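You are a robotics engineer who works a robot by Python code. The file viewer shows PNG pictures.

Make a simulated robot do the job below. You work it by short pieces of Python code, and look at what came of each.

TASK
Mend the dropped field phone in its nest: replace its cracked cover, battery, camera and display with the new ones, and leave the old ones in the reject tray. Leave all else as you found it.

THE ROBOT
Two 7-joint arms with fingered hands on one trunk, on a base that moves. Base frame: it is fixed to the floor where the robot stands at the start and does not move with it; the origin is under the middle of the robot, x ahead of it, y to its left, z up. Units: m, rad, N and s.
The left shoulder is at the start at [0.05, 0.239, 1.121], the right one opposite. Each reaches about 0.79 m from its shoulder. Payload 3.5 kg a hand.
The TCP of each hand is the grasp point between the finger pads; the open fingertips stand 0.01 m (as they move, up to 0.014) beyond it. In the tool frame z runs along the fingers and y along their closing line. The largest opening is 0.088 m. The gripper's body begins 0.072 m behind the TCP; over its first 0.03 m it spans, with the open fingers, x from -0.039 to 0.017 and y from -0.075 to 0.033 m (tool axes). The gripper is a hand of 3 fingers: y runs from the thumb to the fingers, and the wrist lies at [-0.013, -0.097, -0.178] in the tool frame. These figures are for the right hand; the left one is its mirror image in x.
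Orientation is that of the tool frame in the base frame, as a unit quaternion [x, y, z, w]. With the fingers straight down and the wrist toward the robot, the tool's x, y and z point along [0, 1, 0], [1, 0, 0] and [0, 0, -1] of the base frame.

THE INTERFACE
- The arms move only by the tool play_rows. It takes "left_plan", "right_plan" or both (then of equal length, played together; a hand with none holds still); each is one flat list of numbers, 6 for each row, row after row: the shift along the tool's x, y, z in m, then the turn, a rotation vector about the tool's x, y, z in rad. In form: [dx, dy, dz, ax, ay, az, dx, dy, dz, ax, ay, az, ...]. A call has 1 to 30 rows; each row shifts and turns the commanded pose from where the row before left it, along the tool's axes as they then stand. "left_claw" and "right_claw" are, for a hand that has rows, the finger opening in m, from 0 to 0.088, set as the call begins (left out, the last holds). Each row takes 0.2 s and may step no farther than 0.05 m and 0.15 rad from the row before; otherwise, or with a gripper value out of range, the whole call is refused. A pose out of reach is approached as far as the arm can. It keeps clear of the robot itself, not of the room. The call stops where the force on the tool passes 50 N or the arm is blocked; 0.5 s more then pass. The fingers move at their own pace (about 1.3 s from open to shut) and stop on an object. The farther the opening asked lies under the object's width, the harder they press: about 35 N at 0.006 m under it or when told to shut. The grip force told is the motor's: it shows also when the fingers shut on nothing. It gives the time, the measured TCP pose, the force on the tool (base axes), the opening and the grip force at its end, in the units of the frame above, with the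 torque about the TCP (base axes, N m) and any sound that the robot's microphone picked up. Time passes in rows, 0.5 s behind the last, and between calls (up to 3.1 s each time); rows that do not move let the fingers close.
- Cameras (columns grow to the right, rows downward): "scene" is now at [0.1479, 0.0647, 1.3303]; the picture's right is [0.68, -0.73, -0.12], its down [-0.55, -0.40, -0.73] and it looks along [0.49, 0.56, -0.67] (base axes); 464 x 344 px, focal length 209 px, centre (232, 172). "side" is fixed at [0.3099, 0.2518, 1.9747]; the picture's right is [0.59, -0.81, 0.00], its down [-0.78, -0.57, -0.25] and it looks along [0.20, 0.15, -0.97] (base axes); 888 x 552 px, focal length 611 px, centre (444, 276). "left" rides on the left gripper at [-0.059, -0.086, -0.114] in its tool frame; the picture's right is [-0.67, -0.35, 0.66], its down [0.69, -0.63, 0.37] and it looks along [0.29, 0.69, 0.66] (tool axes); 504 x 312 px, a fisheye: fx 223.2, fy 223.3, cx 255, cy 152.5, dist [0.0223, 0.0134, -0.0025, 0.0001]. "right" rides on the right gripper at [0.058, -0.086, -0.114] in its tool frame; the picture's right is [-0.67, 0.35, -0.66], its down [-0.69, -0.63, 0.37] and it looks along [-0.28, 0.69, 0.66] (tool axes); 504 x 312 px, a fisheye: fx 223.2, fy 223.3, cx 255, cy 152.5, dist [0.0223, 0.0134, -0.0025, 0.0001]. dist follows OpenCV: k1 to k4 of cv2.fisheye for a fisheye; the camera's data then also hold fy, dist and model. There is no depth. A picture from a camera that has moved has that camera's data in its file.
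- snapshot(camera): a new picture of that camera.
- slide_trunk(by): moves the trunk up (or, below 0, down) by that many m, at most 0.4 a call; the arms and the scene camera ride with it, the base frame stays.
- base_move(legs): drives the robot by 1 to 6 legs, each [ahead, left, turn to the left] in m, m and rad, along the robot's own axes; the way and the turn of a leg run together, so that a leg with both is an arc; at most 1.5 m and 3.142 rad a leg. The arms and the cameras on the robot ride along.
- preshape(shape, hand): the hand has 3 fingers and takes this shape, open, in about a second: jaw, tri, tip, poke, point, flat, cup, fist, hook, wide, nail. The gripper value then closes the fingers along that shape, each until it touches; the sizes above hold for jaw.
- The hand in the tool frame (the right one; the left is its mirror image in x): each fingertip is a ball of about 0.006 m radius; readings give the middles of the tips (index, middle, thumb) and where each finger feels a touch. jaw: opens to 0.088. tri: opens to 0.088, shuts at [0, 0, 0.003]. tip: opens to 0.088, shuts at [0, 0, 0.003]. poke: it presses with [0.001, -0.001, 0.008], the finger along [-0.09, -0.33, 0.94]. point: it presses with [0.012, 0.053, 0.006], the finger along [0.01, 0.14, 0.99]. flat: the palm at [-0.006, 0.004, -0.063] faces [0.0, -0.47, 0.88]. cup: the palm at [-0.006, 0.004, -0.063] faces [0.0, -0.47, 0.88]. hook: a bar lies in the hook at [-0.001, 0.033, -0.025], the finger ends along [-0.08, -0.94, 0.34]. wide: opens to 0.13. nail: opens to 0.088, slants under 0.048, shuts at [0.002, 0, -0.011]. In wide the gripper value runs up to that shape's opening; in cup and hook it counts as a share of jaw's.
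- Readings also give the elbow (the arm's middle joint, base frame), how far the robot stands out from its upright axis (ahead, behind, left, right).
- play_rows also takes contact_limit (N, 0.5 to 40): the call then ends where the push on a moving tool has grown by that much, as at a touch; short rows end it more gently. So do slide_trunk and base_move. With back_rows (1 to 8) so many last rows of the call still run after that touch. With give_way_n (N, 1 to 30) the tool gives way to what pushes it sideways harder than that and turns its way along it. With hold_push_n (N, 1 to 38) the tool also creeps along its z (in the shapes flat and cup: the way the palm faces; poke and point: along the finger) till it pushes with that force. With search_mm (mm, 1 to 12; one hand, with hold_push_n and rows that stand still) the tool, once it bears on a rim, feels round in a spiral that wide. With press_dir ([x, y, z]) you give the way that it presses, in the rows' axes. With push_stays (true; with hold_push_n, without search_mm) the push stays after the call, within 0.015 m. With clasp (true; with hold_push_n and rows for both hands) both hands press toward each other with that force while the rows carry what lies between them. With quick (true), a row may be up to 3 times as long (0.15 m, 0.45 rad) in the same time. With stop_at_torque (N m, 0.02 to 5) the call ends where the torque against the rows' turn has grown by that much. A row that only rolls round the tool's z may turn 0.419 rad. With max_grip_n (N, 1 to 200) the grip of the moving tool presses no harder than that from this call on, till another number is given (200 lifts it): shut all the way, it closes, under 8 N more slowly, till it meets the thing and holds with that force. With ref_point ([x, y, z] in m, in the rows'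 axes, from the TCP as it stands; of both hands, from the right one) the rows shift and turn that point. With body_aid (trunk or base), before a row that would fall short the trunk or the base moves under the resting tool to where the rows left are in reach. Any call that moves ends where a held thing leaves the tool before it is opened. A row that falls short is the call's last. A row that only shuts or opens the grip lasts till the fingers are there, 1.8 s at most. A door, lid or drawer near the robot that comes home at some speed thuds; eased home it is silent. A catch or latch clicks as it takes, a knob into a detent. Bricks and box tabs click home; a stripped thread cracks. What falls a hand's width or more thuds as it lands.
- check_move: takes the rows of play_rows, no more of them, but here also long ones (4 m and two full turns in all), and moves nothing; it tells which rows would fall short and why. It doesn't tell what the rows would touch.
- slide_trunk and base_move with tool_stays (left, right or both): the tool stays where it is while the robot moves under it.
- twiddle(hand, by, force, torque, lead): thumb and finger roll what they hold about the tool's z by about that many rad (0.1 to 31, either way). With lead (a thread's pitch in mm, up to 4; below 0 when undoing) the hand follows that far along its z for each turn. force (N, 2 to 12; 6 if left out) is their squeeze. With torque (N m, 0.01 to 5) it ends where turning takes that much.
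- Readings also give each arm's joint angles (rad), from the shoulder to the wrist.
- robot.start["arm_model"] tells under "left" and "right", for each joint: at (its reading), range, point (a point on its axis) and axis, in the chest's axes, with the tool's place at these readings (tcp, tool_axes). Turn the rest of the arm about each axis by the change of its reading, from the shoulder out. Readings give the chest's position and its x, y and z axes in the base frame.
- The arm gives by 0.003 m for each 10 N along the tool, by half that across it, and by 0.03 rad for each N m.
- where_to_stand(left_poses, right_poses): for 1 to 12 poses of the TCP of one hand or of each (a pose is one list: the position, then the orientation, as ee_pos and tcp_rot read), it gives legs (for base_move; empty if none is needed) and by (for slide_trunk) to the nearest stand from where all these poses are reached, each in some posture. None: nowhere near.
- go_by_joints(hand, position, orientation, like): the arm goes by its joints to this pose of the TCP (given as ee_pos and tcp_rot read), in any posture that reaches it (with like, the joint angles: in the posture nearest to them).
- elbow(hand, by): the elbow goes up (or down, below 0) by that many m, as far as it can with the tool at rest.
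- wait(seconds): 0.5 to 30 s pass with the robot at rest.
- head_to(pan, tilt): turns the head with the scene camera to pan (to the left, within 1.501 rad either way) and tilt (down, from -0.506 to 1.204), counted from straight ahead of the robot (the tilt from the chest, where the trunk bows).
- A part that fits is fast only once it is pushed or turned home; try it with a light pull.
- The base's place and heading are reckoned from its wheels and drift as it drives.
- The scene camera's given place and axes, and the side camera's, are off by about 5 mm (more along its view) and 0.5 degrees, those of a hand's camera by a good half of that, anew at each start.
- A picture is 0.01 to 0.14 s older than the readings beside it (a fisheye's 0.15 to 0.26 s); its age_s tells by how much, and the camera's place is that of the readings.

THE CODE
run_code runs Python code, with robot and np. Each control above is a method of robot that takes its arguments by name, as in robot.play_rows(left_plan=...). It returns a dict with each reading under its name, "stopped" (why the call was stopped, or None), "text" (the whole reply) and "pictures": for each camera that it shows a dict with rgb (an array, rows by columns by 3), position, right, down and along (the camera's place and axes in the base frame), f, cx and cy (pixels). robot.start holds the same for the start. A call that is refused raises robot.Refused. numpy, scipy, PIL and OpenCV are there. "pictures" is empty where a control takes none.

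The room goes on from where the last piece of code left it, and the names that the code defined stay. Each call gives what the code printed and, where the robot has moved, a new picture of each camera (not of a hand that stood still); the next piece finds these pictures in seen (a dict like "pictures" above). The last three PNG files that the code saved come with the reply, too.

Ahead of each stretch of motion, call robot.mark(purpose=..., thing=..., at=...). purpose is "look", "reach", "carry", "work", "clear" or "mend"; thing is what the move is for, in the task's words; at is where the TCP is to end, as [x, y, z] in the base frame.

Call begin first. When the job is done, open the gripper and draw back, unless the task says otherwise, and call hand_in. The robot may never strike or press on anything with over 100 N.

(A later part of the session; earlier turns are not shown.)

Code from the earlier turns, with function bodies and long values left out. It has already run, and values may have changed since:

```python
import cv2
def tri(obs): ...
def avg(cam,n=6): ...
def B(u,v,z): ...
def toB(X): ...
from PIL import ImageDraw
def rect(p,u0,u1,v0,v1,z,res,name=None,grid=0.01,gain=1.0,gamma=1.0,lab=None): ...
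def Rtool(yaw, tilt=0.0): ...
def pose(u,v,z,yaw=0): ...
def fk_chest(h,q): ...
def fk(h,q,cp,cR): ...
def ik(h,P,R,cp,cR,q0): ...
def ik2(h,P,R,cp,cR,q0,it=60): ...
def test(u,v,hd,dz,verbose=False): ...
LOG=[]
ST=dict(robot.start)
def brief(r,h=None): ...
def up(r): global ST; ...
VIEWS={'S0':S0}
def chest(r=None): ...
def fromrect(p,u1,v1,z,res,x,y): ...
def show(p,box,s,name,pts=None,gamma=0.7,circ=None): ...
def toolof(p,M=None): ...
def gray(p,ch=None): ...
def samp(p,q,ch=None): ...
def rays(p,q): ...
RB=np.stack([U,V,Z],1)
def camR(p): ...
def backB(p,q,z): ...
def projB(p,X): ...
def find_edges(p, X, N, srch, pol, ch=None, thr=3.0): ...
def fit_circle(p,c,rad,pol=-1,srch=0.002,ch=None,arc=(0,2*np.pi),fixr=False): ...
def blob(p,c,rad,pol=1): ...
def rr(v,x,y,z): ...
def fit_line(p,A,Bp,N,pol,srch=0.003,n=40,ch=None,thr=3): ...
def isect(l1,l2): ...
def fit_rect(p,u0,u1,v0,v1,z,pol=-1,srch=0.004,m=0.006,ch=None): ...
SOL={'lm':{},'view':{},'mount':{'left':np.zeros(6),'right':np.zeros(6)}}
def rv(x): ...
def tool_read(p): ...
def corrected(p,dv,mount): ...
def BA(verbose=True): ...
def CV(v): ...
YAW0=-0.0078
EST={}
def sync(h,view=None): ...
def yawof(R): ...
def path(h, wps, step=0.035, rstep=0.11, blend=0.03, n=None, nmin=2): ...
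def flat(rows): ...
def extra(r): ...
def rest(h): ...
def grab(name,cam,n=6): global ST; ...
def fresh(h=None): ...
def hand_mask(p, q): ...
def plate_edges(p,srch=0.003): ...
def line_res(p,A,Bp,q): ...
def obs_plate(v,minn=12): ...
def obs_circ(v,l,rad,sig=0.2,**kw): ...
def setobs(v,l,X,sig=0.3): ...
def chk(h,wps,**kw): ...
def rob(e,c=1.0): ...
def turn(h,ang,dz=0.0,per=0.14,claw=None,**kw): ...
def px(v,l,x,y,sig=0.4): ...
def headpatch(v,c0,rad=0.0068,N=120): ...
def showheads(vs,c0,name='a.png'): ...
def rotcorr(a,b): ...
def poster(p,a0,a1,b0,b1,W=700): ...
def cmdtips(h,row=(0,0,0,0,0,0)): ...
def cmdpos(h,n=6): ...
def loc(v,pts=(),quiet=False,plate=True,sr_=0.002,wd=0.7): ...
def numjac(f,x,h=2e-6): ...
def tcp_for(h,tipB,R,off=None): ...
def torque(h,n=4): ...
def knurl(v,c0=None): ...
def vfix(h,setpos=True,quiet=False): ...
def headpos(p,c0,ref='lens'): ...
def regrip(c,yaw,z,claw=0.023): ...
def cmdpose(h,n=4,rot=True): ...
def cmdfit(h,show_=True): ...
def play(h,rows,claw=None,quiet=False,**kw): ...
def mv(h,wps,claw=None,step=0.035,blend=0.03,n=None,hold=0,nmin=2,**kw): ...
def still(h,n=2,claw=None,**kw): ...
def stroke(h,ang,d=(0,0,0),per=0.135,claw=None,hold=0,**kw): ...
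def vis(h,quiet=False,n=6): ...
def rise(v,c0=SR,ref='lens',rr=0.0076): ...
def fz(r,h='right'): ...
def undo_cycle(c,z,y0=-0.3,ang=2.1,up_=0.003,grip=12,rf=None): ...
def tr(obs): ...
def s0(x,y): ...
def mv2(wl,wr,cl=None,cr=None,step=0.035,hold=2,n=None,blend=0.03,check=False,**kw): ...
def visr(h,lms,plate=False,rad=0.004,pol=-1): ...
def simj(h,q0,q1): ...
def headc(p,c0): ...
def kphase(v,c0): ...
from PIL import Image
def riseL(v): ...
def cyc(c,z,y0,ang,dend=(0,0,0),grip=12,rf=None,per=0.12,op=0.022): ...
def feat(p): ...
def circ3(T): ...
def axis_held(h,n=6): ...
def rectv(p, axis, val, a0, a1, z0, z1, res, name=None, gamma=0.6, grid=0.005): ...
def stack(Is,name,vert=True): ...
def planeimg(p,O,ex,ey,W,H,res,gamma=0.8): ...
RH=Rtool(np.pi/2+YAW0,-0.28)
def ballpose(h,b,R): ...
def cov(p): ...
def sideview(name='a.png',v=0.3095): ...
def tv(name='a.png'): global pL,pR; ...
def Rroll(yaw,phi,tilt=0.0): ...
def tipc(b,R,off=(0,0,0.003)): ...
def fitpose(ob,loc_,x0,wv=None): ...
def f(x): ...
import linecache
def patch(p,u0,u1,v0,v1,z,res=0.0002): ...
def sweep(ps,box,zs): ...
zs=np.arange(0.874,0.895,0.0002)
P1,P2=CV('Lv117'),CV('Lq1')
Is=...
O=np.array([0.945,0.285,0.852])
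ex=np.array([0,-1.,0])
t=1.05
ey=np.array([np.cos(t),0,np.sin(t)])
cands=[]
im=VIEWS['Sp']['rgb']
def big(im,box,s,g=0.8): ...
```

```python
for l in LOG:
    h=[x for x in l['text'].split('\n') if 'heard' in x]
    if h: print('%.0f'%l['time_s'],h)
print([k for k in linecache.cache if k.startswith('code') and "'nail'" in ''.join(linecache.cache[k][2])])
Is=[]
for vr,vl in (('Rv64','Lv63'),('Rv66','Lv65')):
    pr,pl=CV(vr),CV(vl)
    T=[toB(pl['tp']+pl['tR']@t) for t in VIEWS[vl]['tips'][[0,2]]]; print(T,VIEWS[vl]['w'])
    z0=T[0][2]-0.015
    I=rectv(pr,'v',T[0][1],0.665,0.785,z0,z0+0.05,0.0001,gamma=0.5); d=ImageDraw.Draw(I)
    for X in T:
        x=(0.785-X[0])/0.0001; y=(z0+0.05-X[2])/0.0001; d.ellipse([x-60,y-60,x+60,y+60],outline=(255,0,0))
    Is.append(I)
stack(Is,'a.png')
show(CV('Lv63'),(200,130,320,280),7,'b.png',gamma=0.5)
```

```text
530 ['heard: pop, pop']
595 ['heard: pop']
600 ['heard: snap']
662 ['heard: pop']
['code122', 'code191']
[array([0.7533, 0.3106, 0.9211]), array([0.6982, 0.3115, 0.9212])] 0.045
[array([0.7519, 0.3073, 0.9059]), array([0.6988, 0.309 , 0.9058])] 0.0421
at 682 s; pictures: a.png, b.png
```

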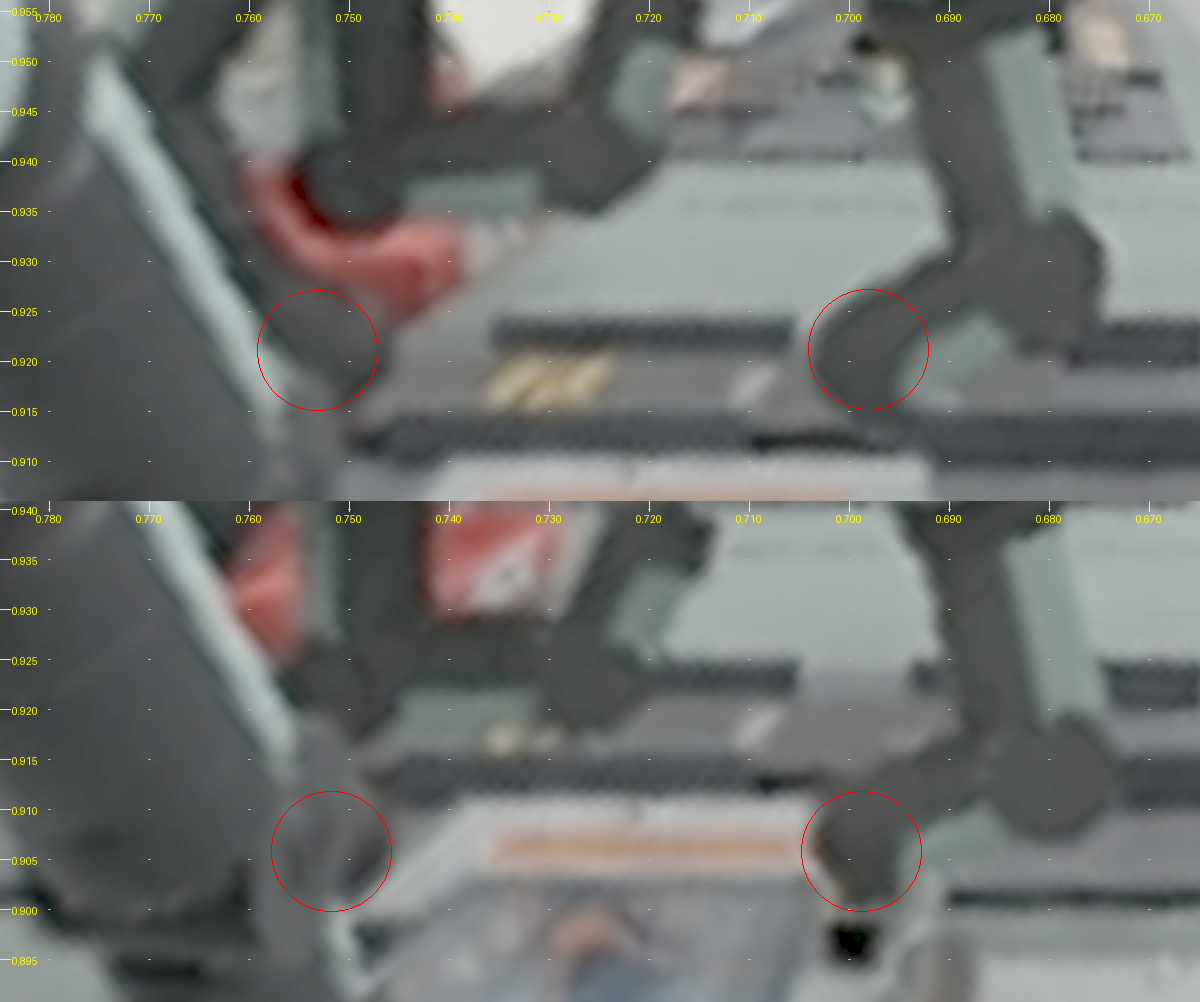

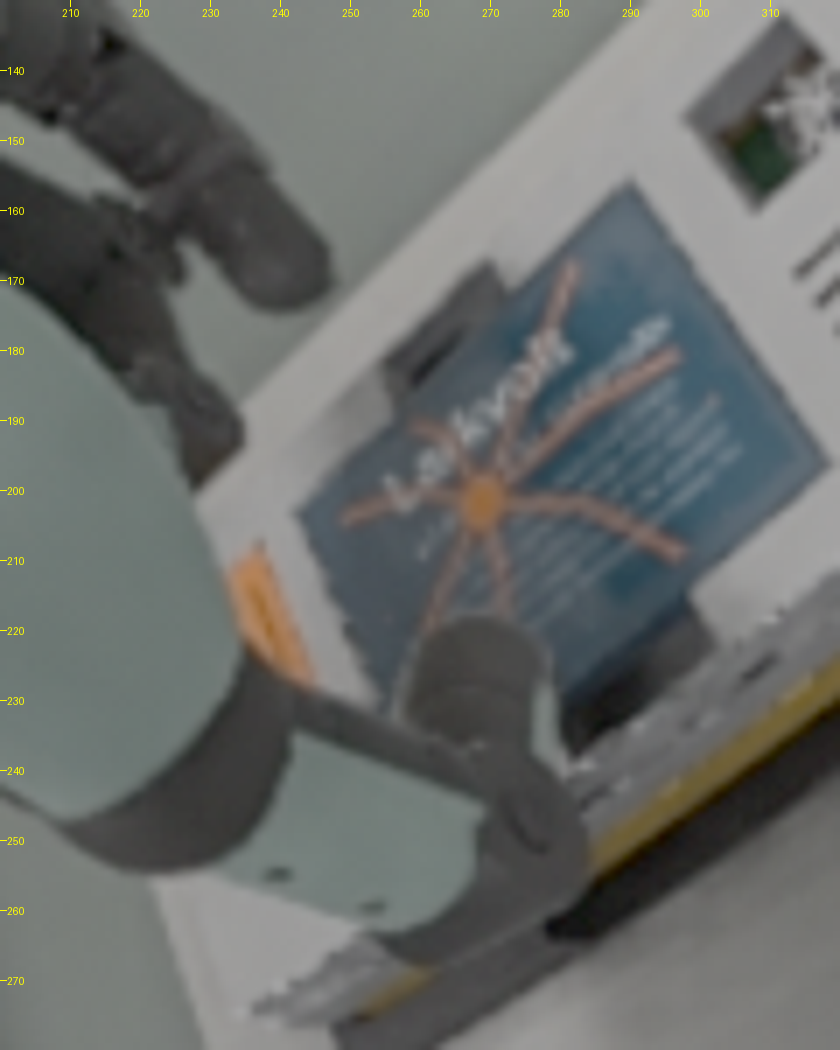

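```python
robot.mark(purpose='reach',thing='old camera',at=list(map(float,B(0.7385,0.2605,0.879))))
r=up(robot.preshape(shape='nail',hand='left')); cmdfit('left'); cmdfit('right')
wl=[((0.7378,0.2605,0.912),Rtool(YAW0)),((0.7378,0.2605,0.888),None)]
cr=EST['right'][0]
wr=[(cr+[0,-0.003,0.006],RH),ballpose('right',(0.7245,0.2245,0.889),RH)]
mv2(wl,wr,check=True,step=0.025,blend=0.015)
r=mv2(wl,wr,cl=0.022,step=0.025,blend=0.015,hold=4)
pL=vis('left'); pR=vis('right'); b=pR['tp']+pR['tR']@np.array(ST['right_fingertips'][0]); print('ball',toB(b),ST['right_fingertips'][0])
def tipsB(p,h='left'): return [toB(p['tp']+p['tR']@np.array(t)) for t in ST[h+'_fingertips']]
def touchB(p,h='left'): return [None if t is None else toB(p['tp']+p['tR']@np.array(t)) for t in (ST.get(h+'_touch') or [])]
print(tipsB(pL))
show(pL,(200,130,340,260),7,'a.png',gamma=0.55,circ=[(b,0.006)])
show(pR,(210,50,340,170),7,'b.png',gamma=0.55)
```

```text
cmd left [0.7281 0.335  0.925 ] yaw -0.0075 z [-0.      0.0001 -1.    ] rms 0.22
 cmd right [0.7365 0.1726 0.8593] yaw 1.5611 z [ 0.0039  0.2774 -0.9607] rms 0.26
every row is in reach
left fingertips at the last pose, as now bent (base frame): [[0.608, 0.559, 0.885], [0.561, 0.545, 0.928], [0.521, 0.521, 0.886]]
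right fingertips at the last pose, as now bent (base frame): [[0.569, 0.501, 0.889], [0.615, 0.446, 0.919], [0.579, 0.471, 0.902]]
t=685.3 stop=None
 left B=[0.7381 0.2612 0.8866] w=0.0227 gf=0.2 F=[ 0.8 -0.5  0.3] T=[-0.02 -0.    0.  ]
 right B=[0.7366 0.1757 0.8738] w=0.0807 gf=0.1 F=[0.1 0.1 0.6] T=[ 0.02 -0.01 -0.03]
Lv118 n [17, 6, 41, 26] res [-0.12, 0.04, -0.01, 0.04] dv [ 0.92 -0.4   0.34] [0.6 0.3 1.7] TCP [0.739  0.2606 0.8871] yaw -0.0095 z [-0.0045  0.0028 -1.    ]
   err vs cmd [ 1.2  0.1 -0.9]
Rv119 n [50, 0, 26, 19] res [-0.03, 0.03, -0.03] dv [0.47 0.77 0.11] [-2.1  0.3 -1.6] TCP [0.7365 0.1765 0.8743] yaw 1.5580 z [ 0.0054  0.2776 -0.9606]
   err vs cmd [ 0.1  2.6 -0.3]
ball [0.7264 0.227  0.8887] [0.0107, 0.0524, 0.0001]
[array([0.7562, 0.2586, 0.8983]), array([0.7365, 0.2672, 0.9272]), array([0.7229, 0.259 , 0.8991])]
at 685 s; pictures: scene, right, left, side, a.png, b.png
```

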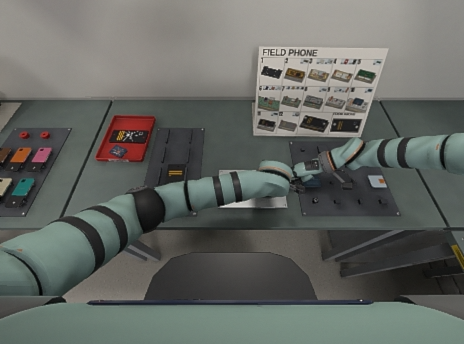

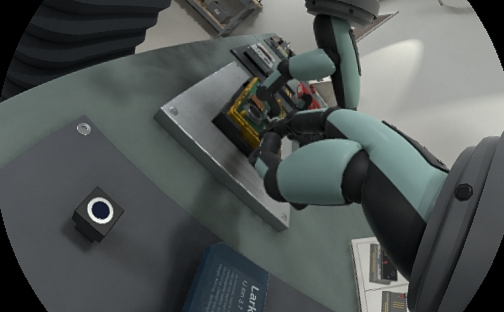

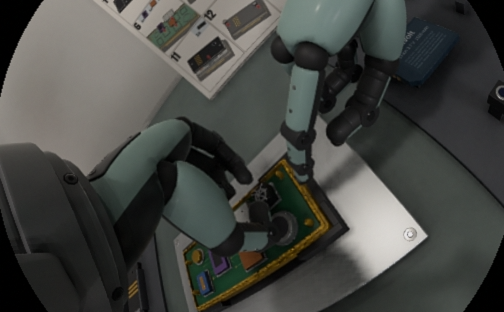

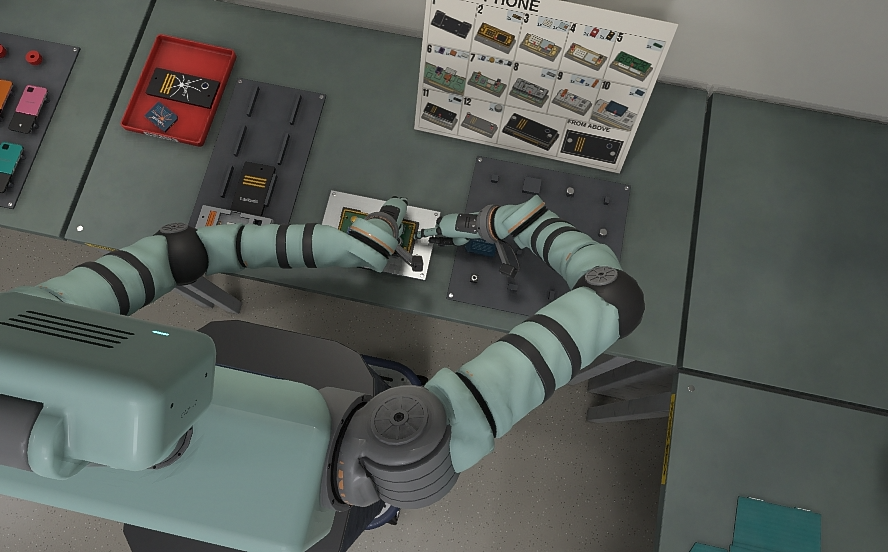

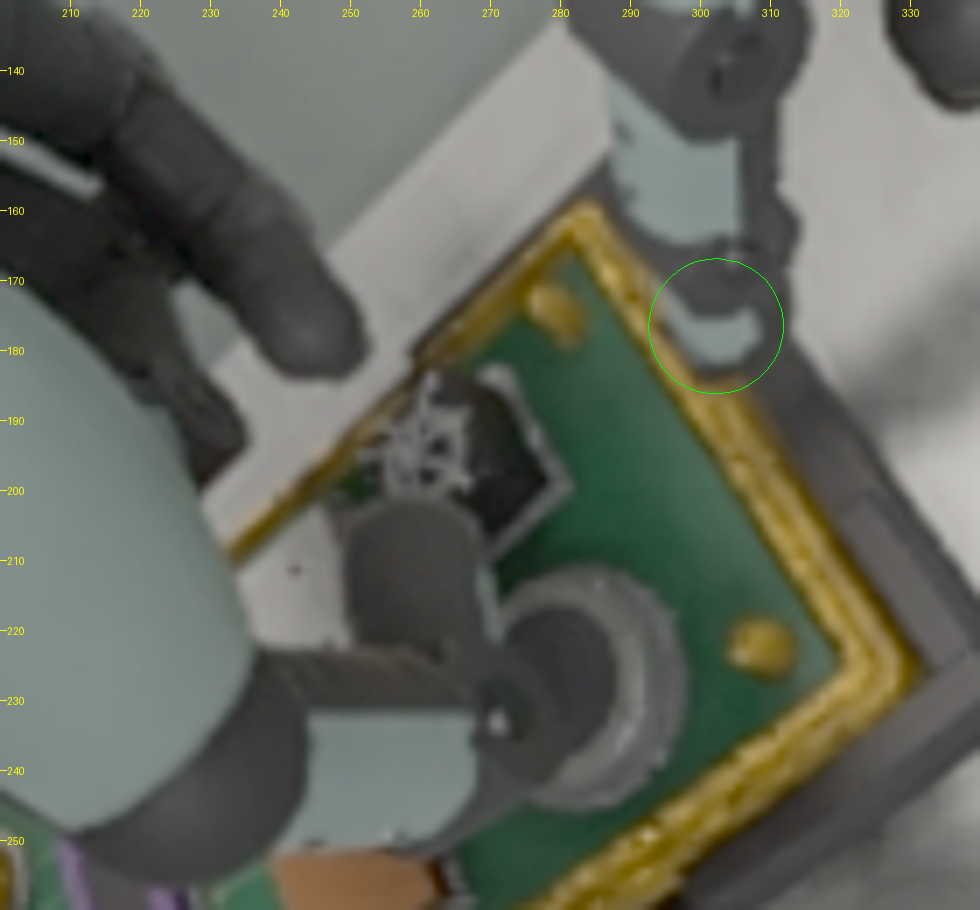

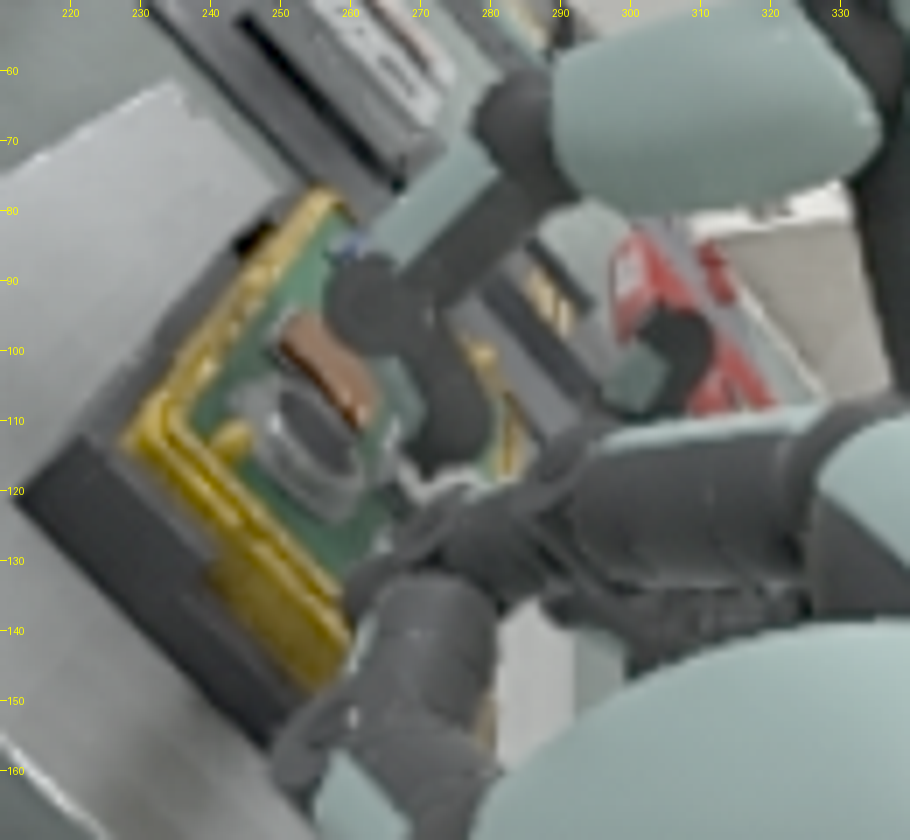

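```python
Is=[rect(CV(v),0.722,0.758,0.228,0.274,z,0.00008,grid=0.005,gamma=0.5) for v,z in (('Lv118',0.888),('Lv118',0.8815))]
Js=[rect(CV(v),0.722,0.758,0.228,0.274,z,0.00008,grid=0.005,gamma=0.5) for v,z in (('Lv117',0.888),('Lv117',0.8815))]
stack(Is,'t1.png',False); stack(Js,'t2.png',False); stack([Image.open('t1.png'),Image.open('t2.png')],'a.png')
import os; os.remove('t1.png'); os.remove('t2.png')
```

```text
at 685 s; pictures: a.png
```

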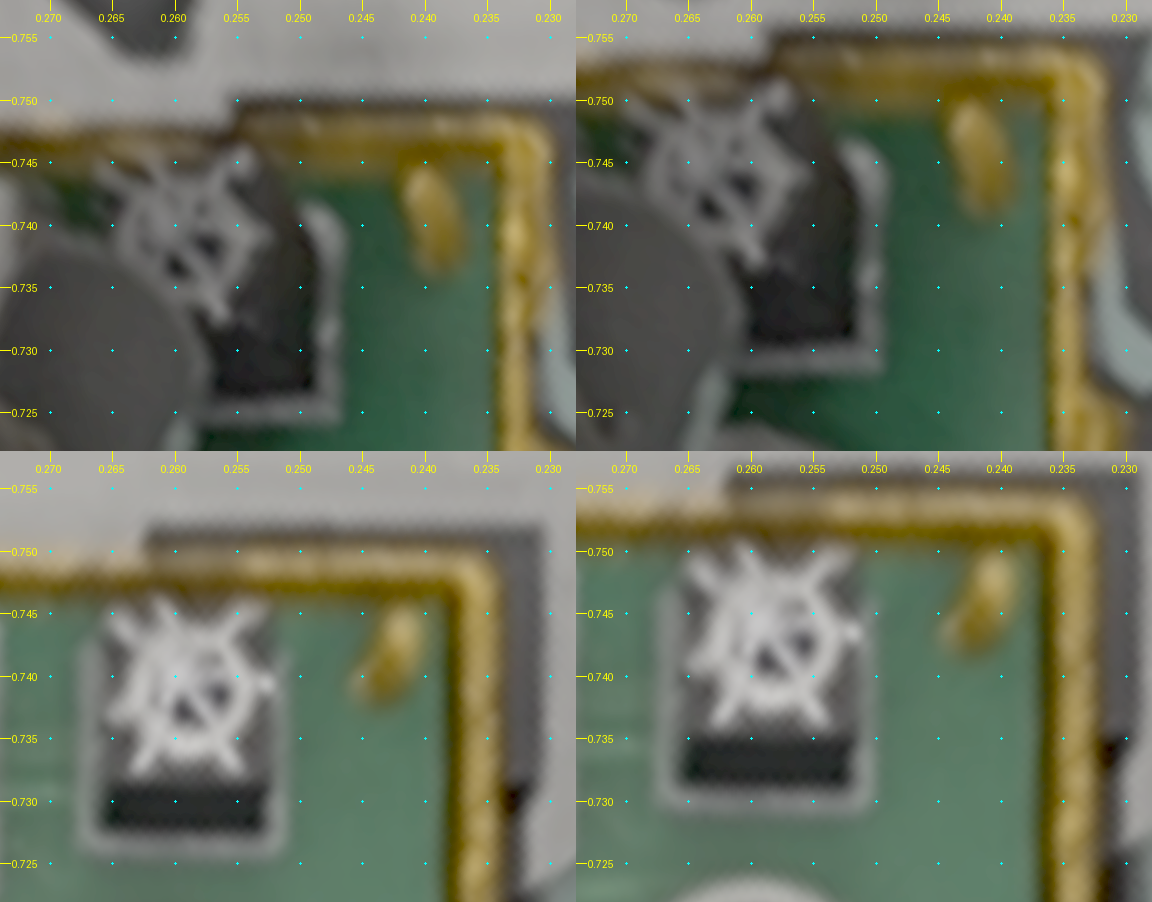

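```python
cmdfit('left',False); cmdfit('right',False)
robot.mark(purpose='work',thing='hold the phone shell in its nest',at=list(map(float,RB@(EST['right'][0]+[0,0.004,-0.003]))))
a=np.radians(50); pdw=list(map(float,EST['right'][1].T@(RB@np.array([0,np.cos(a),-np.sin(a)]))))
r=mv('right',(EST['right'][0]+[0,0.0022,-0.0012],None),n=1,hold=8,hold_push_n=20,press_dir=pdw,push_stays=True)
robot.mark(purpose='reach',thing='old camera',at=list(map(float,B(0.7382,0.2605,0.878))))
r=mv('left',(EST['left'][0]+[-0.0011,0.0003,-0.0075],None),n=3,hold=3)
print('right F',toB(r['right_wrist_force']))
pL=vis('left'); pR=vis('right'); print('R',tipsB(pR,'right')[0],touchB(pR,'right')); print('L',tipsB(pL),touchB(pL))
show(pL,(200,130,340,260),7,'a.png',gamma=0.55)
show(pR,(210,50,340,170),7,'b.png',gamma=0.55)
```

```text
t=687.4 r B=[0.7359 0.1824 0.8682] w=0.0807 gf=0.1 F=[ -0.4 -12.9  13.6] T=[0.88 0.14 0.17] meanF=[ -0.3 -12.1  13.4]
    right_touch: [[0.0125, 0.0545, 0.0036], -, -] tips [[0.0119, 0.0509, -0.0006], [-0.0076, -0.0062, -0.0482], [0.0155, 0.0252, -0.0224]]
 cmd right [0.7367 0.1852 0.863 ] yaw 1.5632 z [ 0.002   0.2763 -0.9611] rms 0.27
t=689.5 l B=[0.7361 0.2612 0.8798] w=0.0226 gf=0.0 F=[-0.5  0.2 -0.5] T=[-0.    0.02 -0.01] meanF=[ 0.2 -0.   0.3]
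right F [ -0.8545 -15.0745  13.1   ]
Lv120 n [17, 5, 37, 28] res [-0.28, 0.12, 0.02, 0.03] dv [ 0.79 -1.57 -0.62] [0.2 0.7 1.4] TCP [0.737  0.2597 0.8794] yaw -0.0098 z [-0.0031  0.0043 -1.    ]
   err vs cmd [ 0.2 -1.2 -1.2]
Rv121 n [50, 0, 25, 24] res [-0.01, 0.03, -0.05] dv [0.27 1.26 0.75] [-2.6 -0.3 -1.9] TCP [0.7368 0.1815 0.8686] yaw 1.5624 z [ 0.0025  0.3009 -0.9537]
   err vs cmd [ 0.1 -3.7  5.6]
R [0.7261 0.2304 0.8847] [array([0.7263, 0.2358, 0.8811]), None, None]
L [array([0.7541, 0.2577, 0.8906]), array([0.7344, 0.2662, 0.9195]), array([0.7208, 0.2581, 0.8914])] []
at 689 s; pictures: scene, right, left, side, a.png, b.png
```

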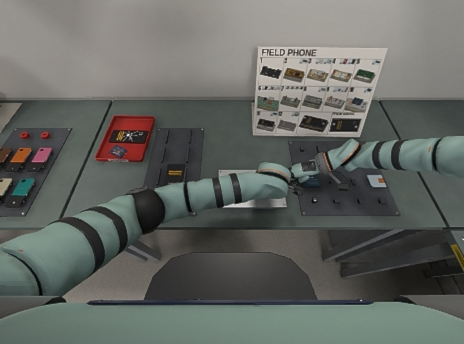

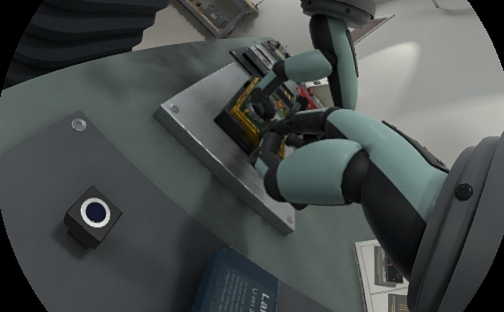

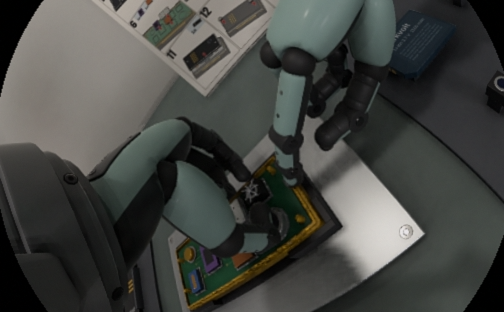

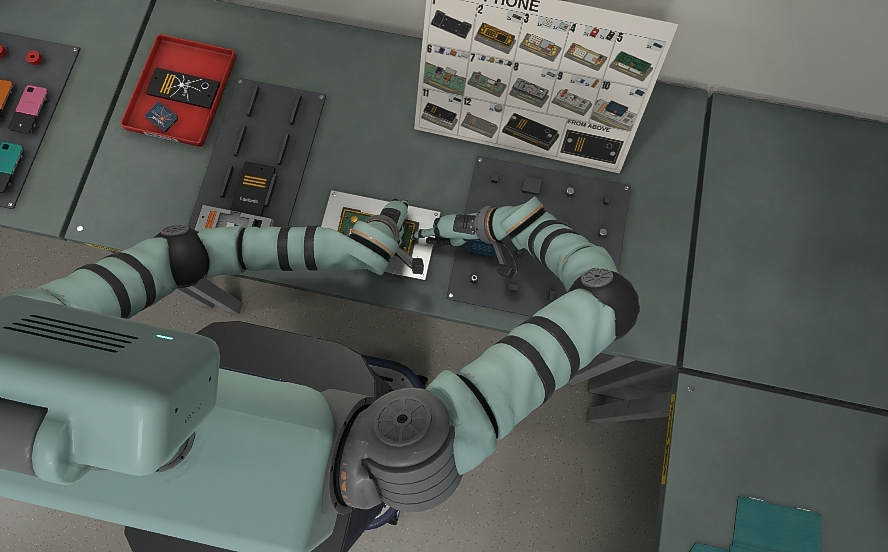

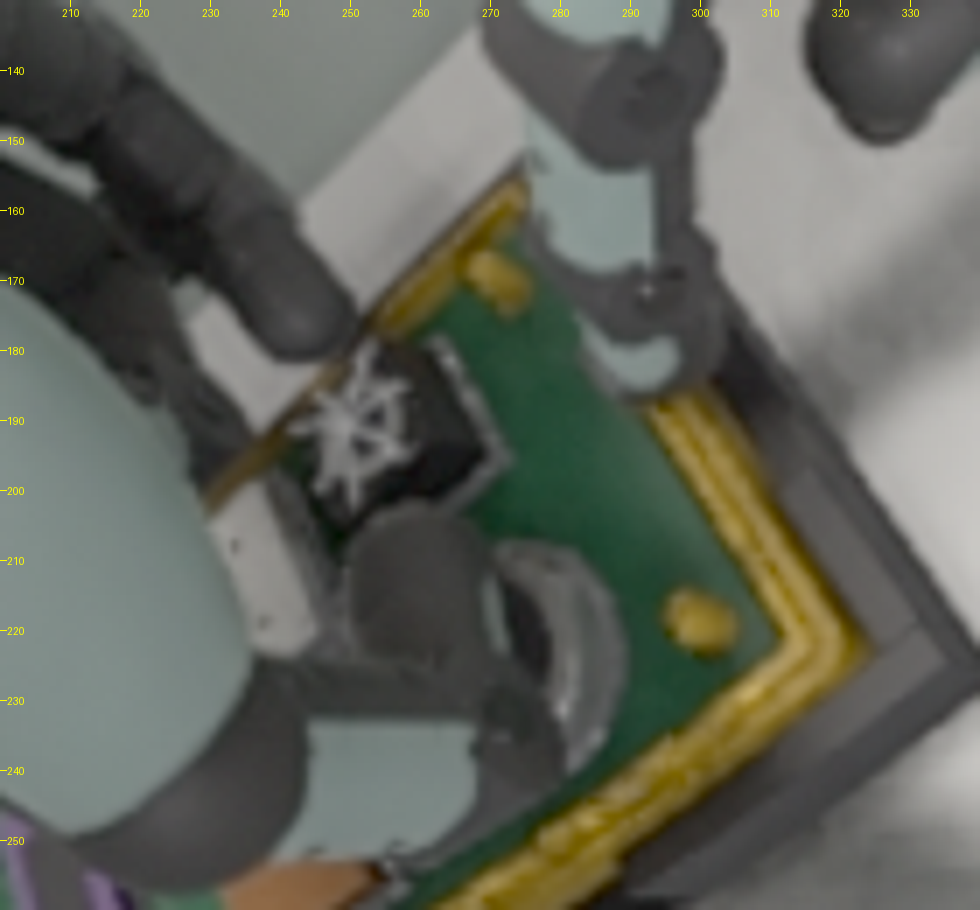

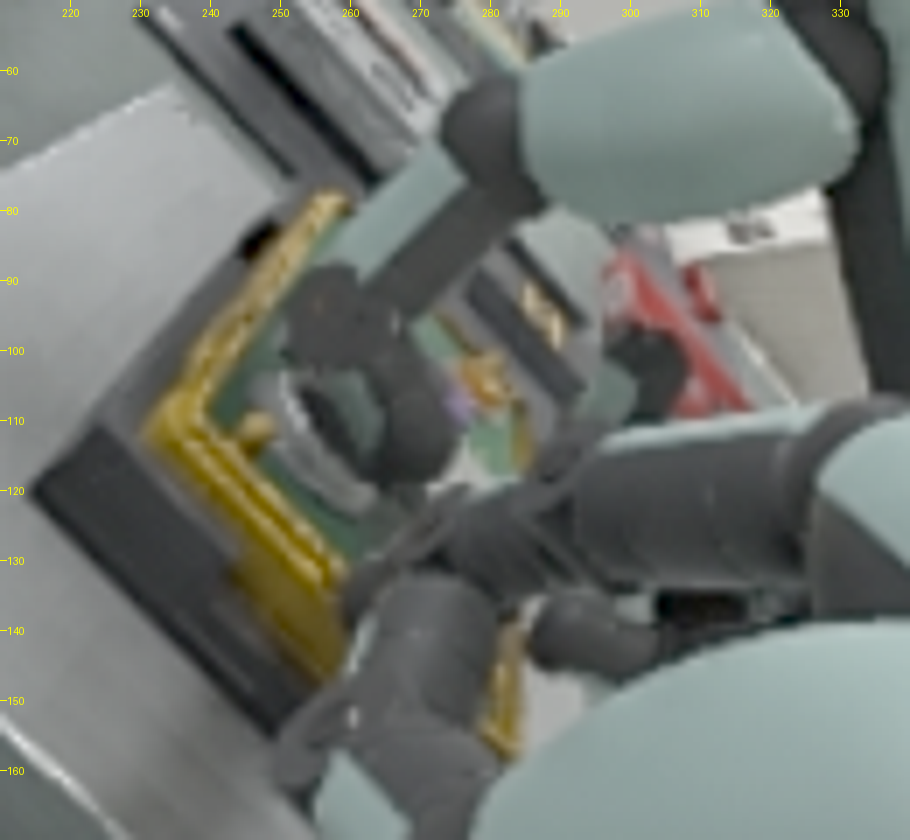

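```python
cmdfit('left',False)
robot.mark(purpose='work',thing='pull the old camera out',at=list(map(float,B(0.7382,0.2605,0.885))))
r=mv('left',(EST['left'][0]+[0.0009,0.0012,-0.0018],None),n=1,hold=5,claw=0.0,max_grip_n=10,hold_push_n=3,push_stays=True)
print('right F',toB(r['right_wrist_force']))
pL=vis('left'); pR=vis('right'); print('R',tipsB(pR,'right')[0],touchB(pR,'right')); print('L',tipsB(pL),touchB(pL))
show(pL,(200,130,340,260),7,'a.png',gamma=0.55)
show(pR,(210,50,340,170),7,'b.png',gamma=0.55)
```

```text
t=691.2 l B=[0.737  0.2609 0.8784] w=0.0124 gf=9.9 F=[0.5 0.1 1.8] T=[0.   0.   0.05] meanF=[0.1 0.1 1.6]
    left_touch: [[0.0001, 0.008, -0.0084], -, [-0.0003, -0.0059, -0.0081]] tips [[-0.002, 0.0124, -0.0113], [0.0071, -0.0031, -0.0441], [-0.0024, -0.0105, -0.012]]
 cmd left [0.7367 0.2624 0.8773] yaw -0.0081 z [-0.0001 -0.0001 -1.    ] rms 0.30
right F [ -0.7027 -17.6643  12.5   ]
Lv122 n [17, 11, 37, 27] res [-0.08, -0.01, -0.0, 0.01] dv [ 0.45 -0.25  0.51] [0.5 0.3 1.1] TCP [0.7379 0.2614 0.8782] yaw -0.0084 z [-0.0046  0.0041 -0.9999]
   err vs cmd [ 1.1 -1.   0.9]
Rv123 n [50, 0, 25, 25] res [-0.0, 0.08, -0.14] dv [-0.99  0.75  0.05] [-3.  -0.3 -0.3] TCP [0.737  0.1808 0.8683] yaw 1.5609 z [ 0.0033  0.3026 -0.9531]
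   err vs cmd [ 0.3 -4.4  5.3]
R [0.7253 0.2306 0.8835] [array([0.7246, 0.2353, 0.8809]), None, None]
L [array([0.7503, 0.2593, 0.8894]), array([0.735 , 0.2684, 0.9223]), array([0.7274, 0.2591, 0.8902])] [array([0.7459, 0.2614, 0.8866]), None, array([0.732 , 0.2611, 0.8863])]
at 691 s; pictures: scene, right, left, side, a.png, b.png
```

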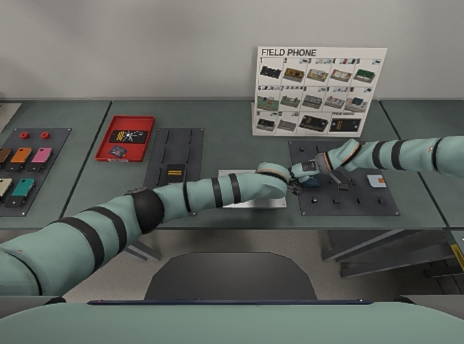

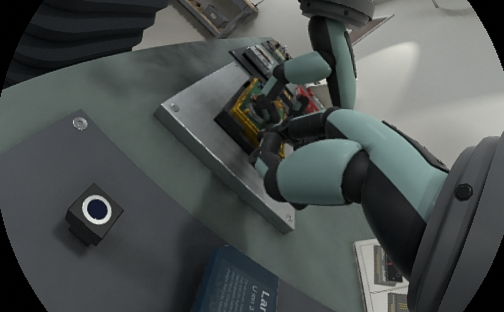

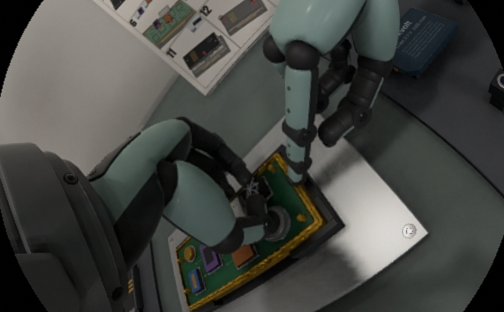

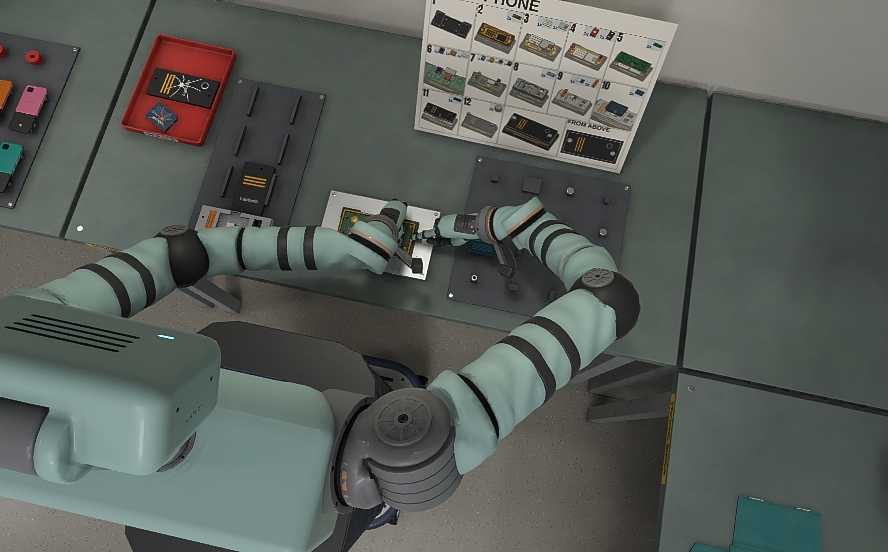

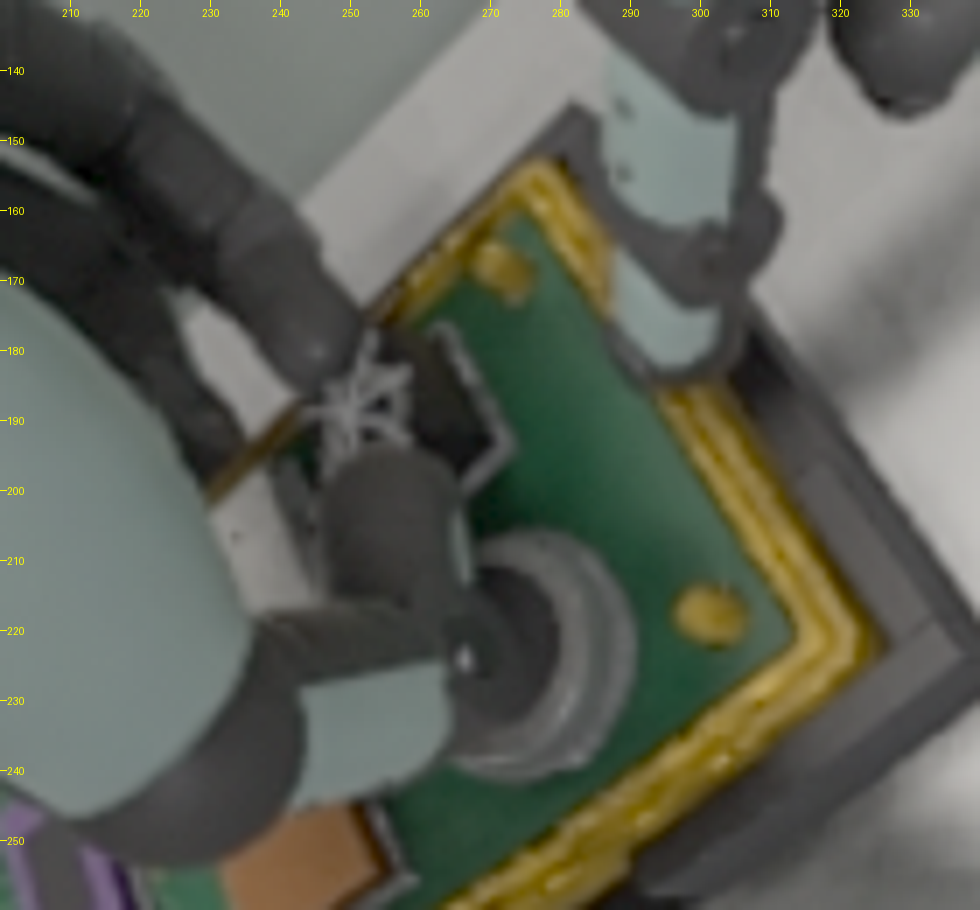

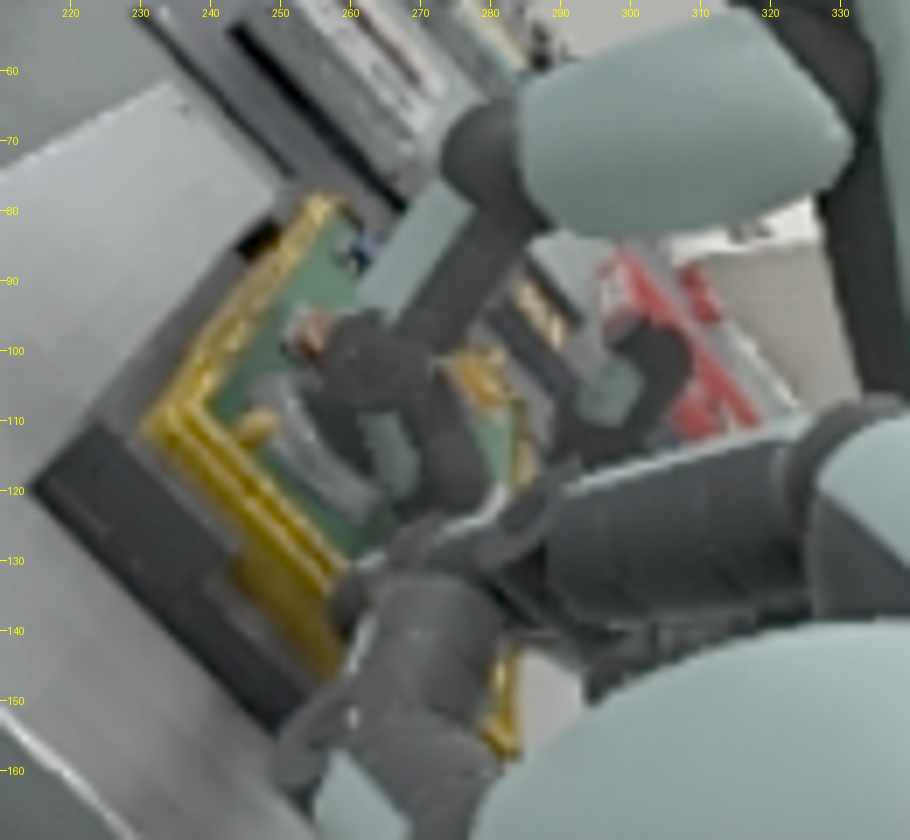

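```python
rows=np.vstack([np.zeros((2,6)),np.tile([0,0,-0.0016,0,0,0],(4,1)),np.zeros((3,6))])
r=play('left',rows,claw=0.0,max_grip_n=28); cmdfit('left')
print('right F',toB(r['right_wrist_force']))
pL=vis('left'); pR=vis('right'); print('R',tipsB(pR,'right')[0],touchB(pR,'right')); print('L',tipsB(pL),touchB(pL))
show(pL,(180,130,340,300),6,'a.png',gamma=0.55)
show(pR,(210,50,340,170),7,'b.png',gamma=0.55)
```

```text
t=693.5 l B=[0.7367 0.2618 0.8835] w=0.0077 gf=27.7 F=[-0.6  0.5 -0.5] T=[ 0.04  0.01 -0.01] meanF=[ 0.1 -0.1 -1.4]
    left_touch: [[-0.0002, 0.0078, -0.0058], -, [0.0, -0.0062, -0.0063]] tips [[-0.0029, 0.0123, -0.01], [0.0074, -0.0013, -0.0492], [-0.0027, -0.0101, -0.0106]]
  > heard: pop
 cmd left [0.7366 0.2624 0.8837] yaw -0.0081 z [-0.0006  0.0003 -1.    ] rms 0.20
right F [ 0.3773 -6.9669 17.2   ]
Lv124 n [18, 8, 38, 27] res [-0.23, 0.04, -0.02, 0.01] dv [1.2  0.01 0.64] [ 0.8 -0.1  1.1] TCP [0.7374 0.2619 0.8842] yaw -0.0103 z [-0.005   0.0026 -0.9999]
   err vs cmd [ 0.8 -0.5  0.5]
Rv125 n [50, 0, 23, 26] res [-0.04, 0.03, -0.11] dv [ 0.52  0.58 -0.26] [-3.  -1.1 -3.2] TCP [0.7367 0.1929 0.8613] yaw 1.5573 z [ 0.0021  0.306  -0.9521]
   err vs cmd [ 0.   7.8 -1.7]
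R [0.7252 0.2471 0.8811] [array([0.7254, 0.2485, 0.8791]), None, None]
L [array([0.7497, 0.2588, 0.8942]), array([0.7364, 0.2692, 0.9334]), array([0.7273, 0.2593, 0.8949])] [array([0.7452, 0.2616, 0.89  ]), None, array([0.7312, 0.2619, 0.8906])]
at 693 s; pictures: scene, right, left, side, a.png, b.png
```

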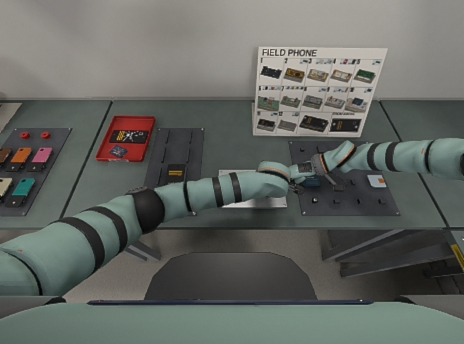

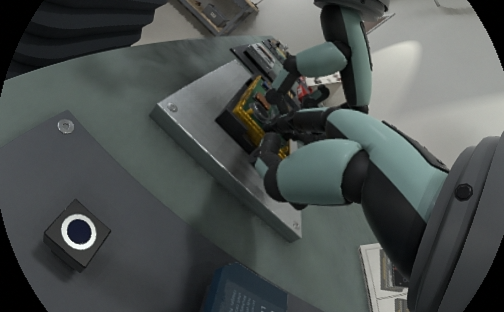

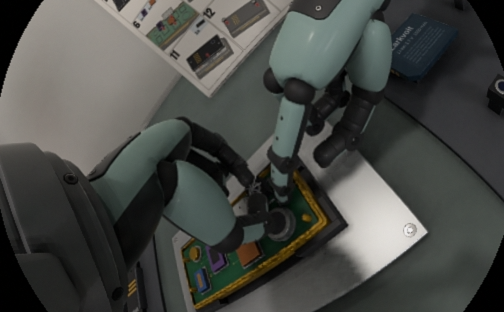

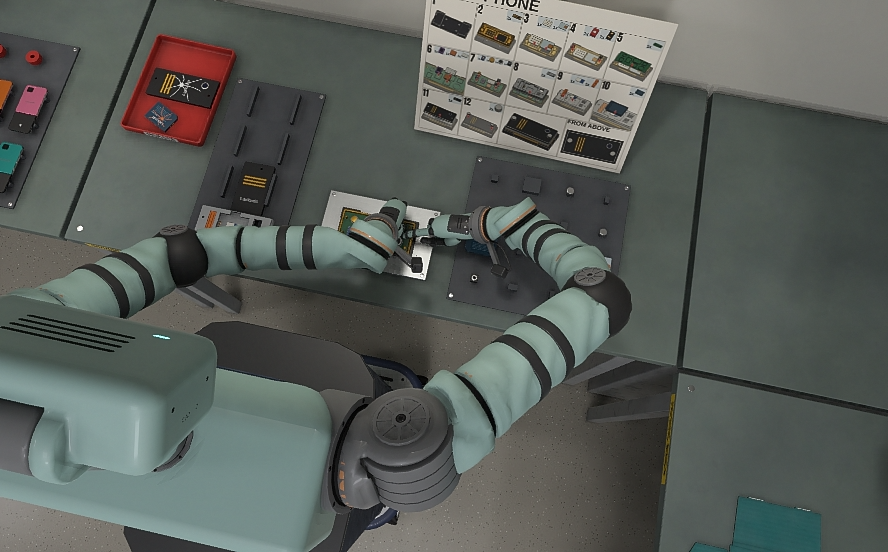

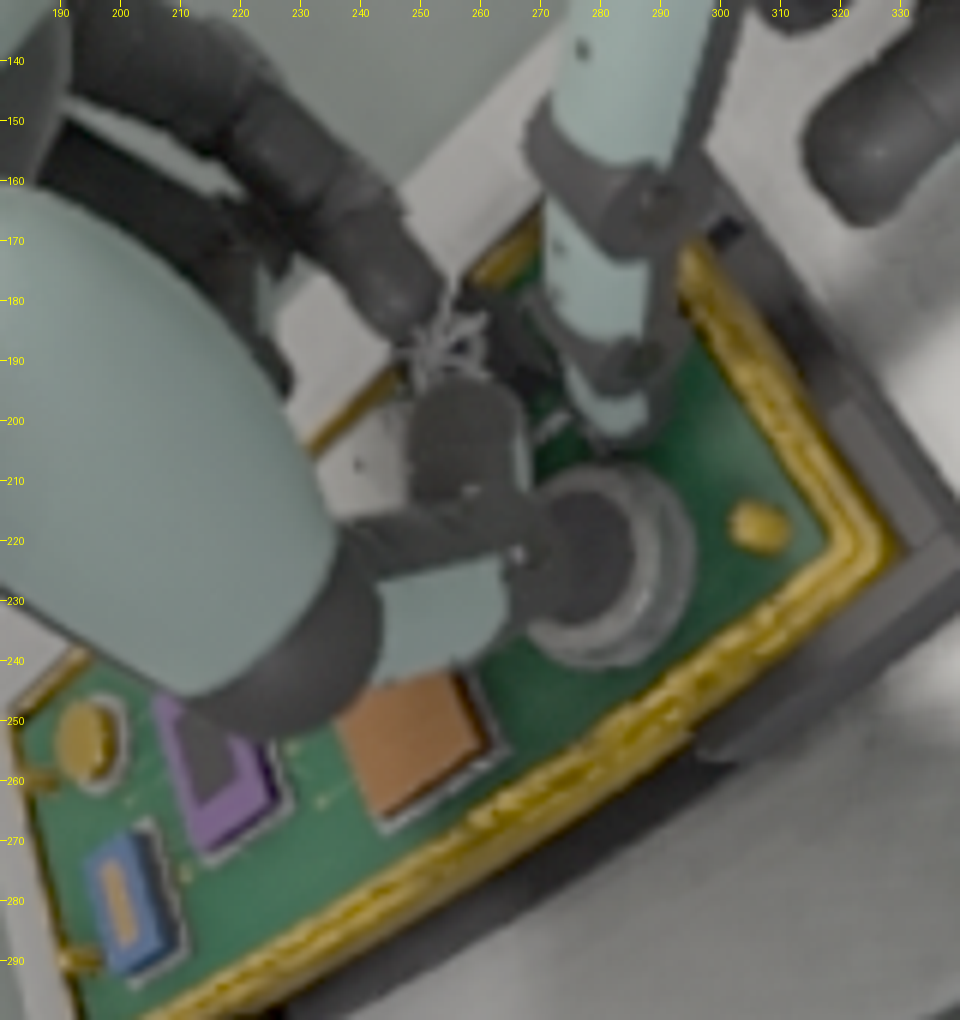

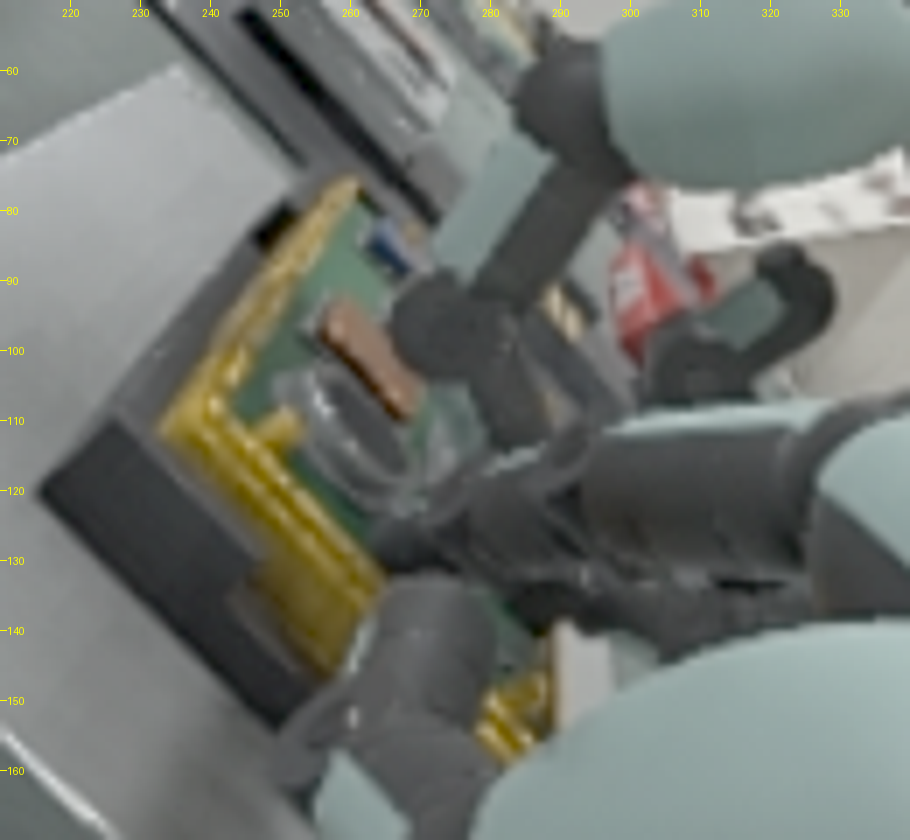

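```python
cmdfit('right'); cmdfit('left',False)
robot.mark(purpose='carry',thing='old camera',at=list(map(float,B(0.865,0.722,0.853))))
c=EST['left'][0]; cr=EST['right'][0]
wl=[((c[0],c[1]+0.002,0.905),None),((0.75,0.33,0.925),None),((0.84,0.62,0.925),None),((0.862,0.716,0.905),Rtool(0.25)),((0.862,0.716,0.868),None)]
wr=[(cr+[0,-0.006,0.012],RH),ballpose('right',(0.7245,0.236,0.899),RH),ballpose('right',(0.7245,0.214,0.897),RH)]
a,ea=path('left',wl,step=0.04); b,eb=path('right',wr,n=7,blend=0.008); b=np.vstack([b,np.zeros((len(a)-len(b),6))])
print(len(a)); print(robot.check_move(left_plan=flat(a),right_plan=flat(b))['text'])
z=np.zeros((2,6))
r=up(robot.play_rows(left_plan=flat(np.vstack([a,z])),right_plan=flat(np.vstack([b,z])))); brief(r); print([l for l in r['text'].split('\n') if 'heard' in l or 'touch' in l or 'stopped' in l])
cmdfit('left'); cmdfit('right')
grab('Lt4','left'); pR=vis('right'); grab('St4','side',8); SOL['view']['St4']=SOL['view']['S0']
show(CV('Lt4'),(180,100,380,300),4.5,'a.png',gamma=0.6)
rect(CV('St4'),0.68,0.77,0.22,0.385,0.882,0.00015,'b.png',gamma=0.7)
show(pR,(210,50,340,170),7,'c.png',gamma=0.55)
```

```text
cmd right [0.7367 0.1932 0.8533] yaw 1.5633 z [ 0.0022  0.2765 -0.961 ] rms 0.25
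16
every row is in reach
left fingertips at the last pose, as now bent (base frame): [[0.504, 1.012, 0.878], [0.487, 1.011, 0.917], [0.487, 0.998, 0.879]]
right fingertips at the last pose, as now bent (base frame): [[0.572, 0.497, 0.901], [0.62, 0.437, 0.927], [0.584, 0.461, 0.911]]
t=698.0 stop=None
 left B=[0.8637 0.7161 0.8691] w=0.0065 gf=28.2 F=[ 0.7 -0.2 -0.6] T=[0.01 0.01 0.  ]
 right B=[0.7374 0.1636 0.8828] w=0.0000 gf=0.1 F=[ 0.2 -0.2  0.2] T=[ 0.01 -0.03  0.01]
['left_touch: [[0.0016, 0.0087, -0.0062], -, [0.0023, -0.0055, -0.0039]]']
 cmd left [0.862  0.7162 0.8679] yaw 0.2503 z [ 0.0005 -0.0006 -1.    ] rms 0.28
 cmd right [0.7365 0.1633 0.8828] yaw 1.5631 z [ 0.0022  0.2763 -0.9611] rms 0.24
Rv126 n [50, 0, 28, 36] res [-0.01, 0.06, -0.07] dv [-0.1   0.97  0.71] [-1.6 -1.2 -1.3] TCP [0.7368 0.1645 0.884 ] yaw 1.5585 z [ 0.0041  0.276  -0.9611]
   err vs cmd [0.2 1.2 1.1]
at 698 s; pictures: scene, right, left, side, a.png, b.png, c.png
```

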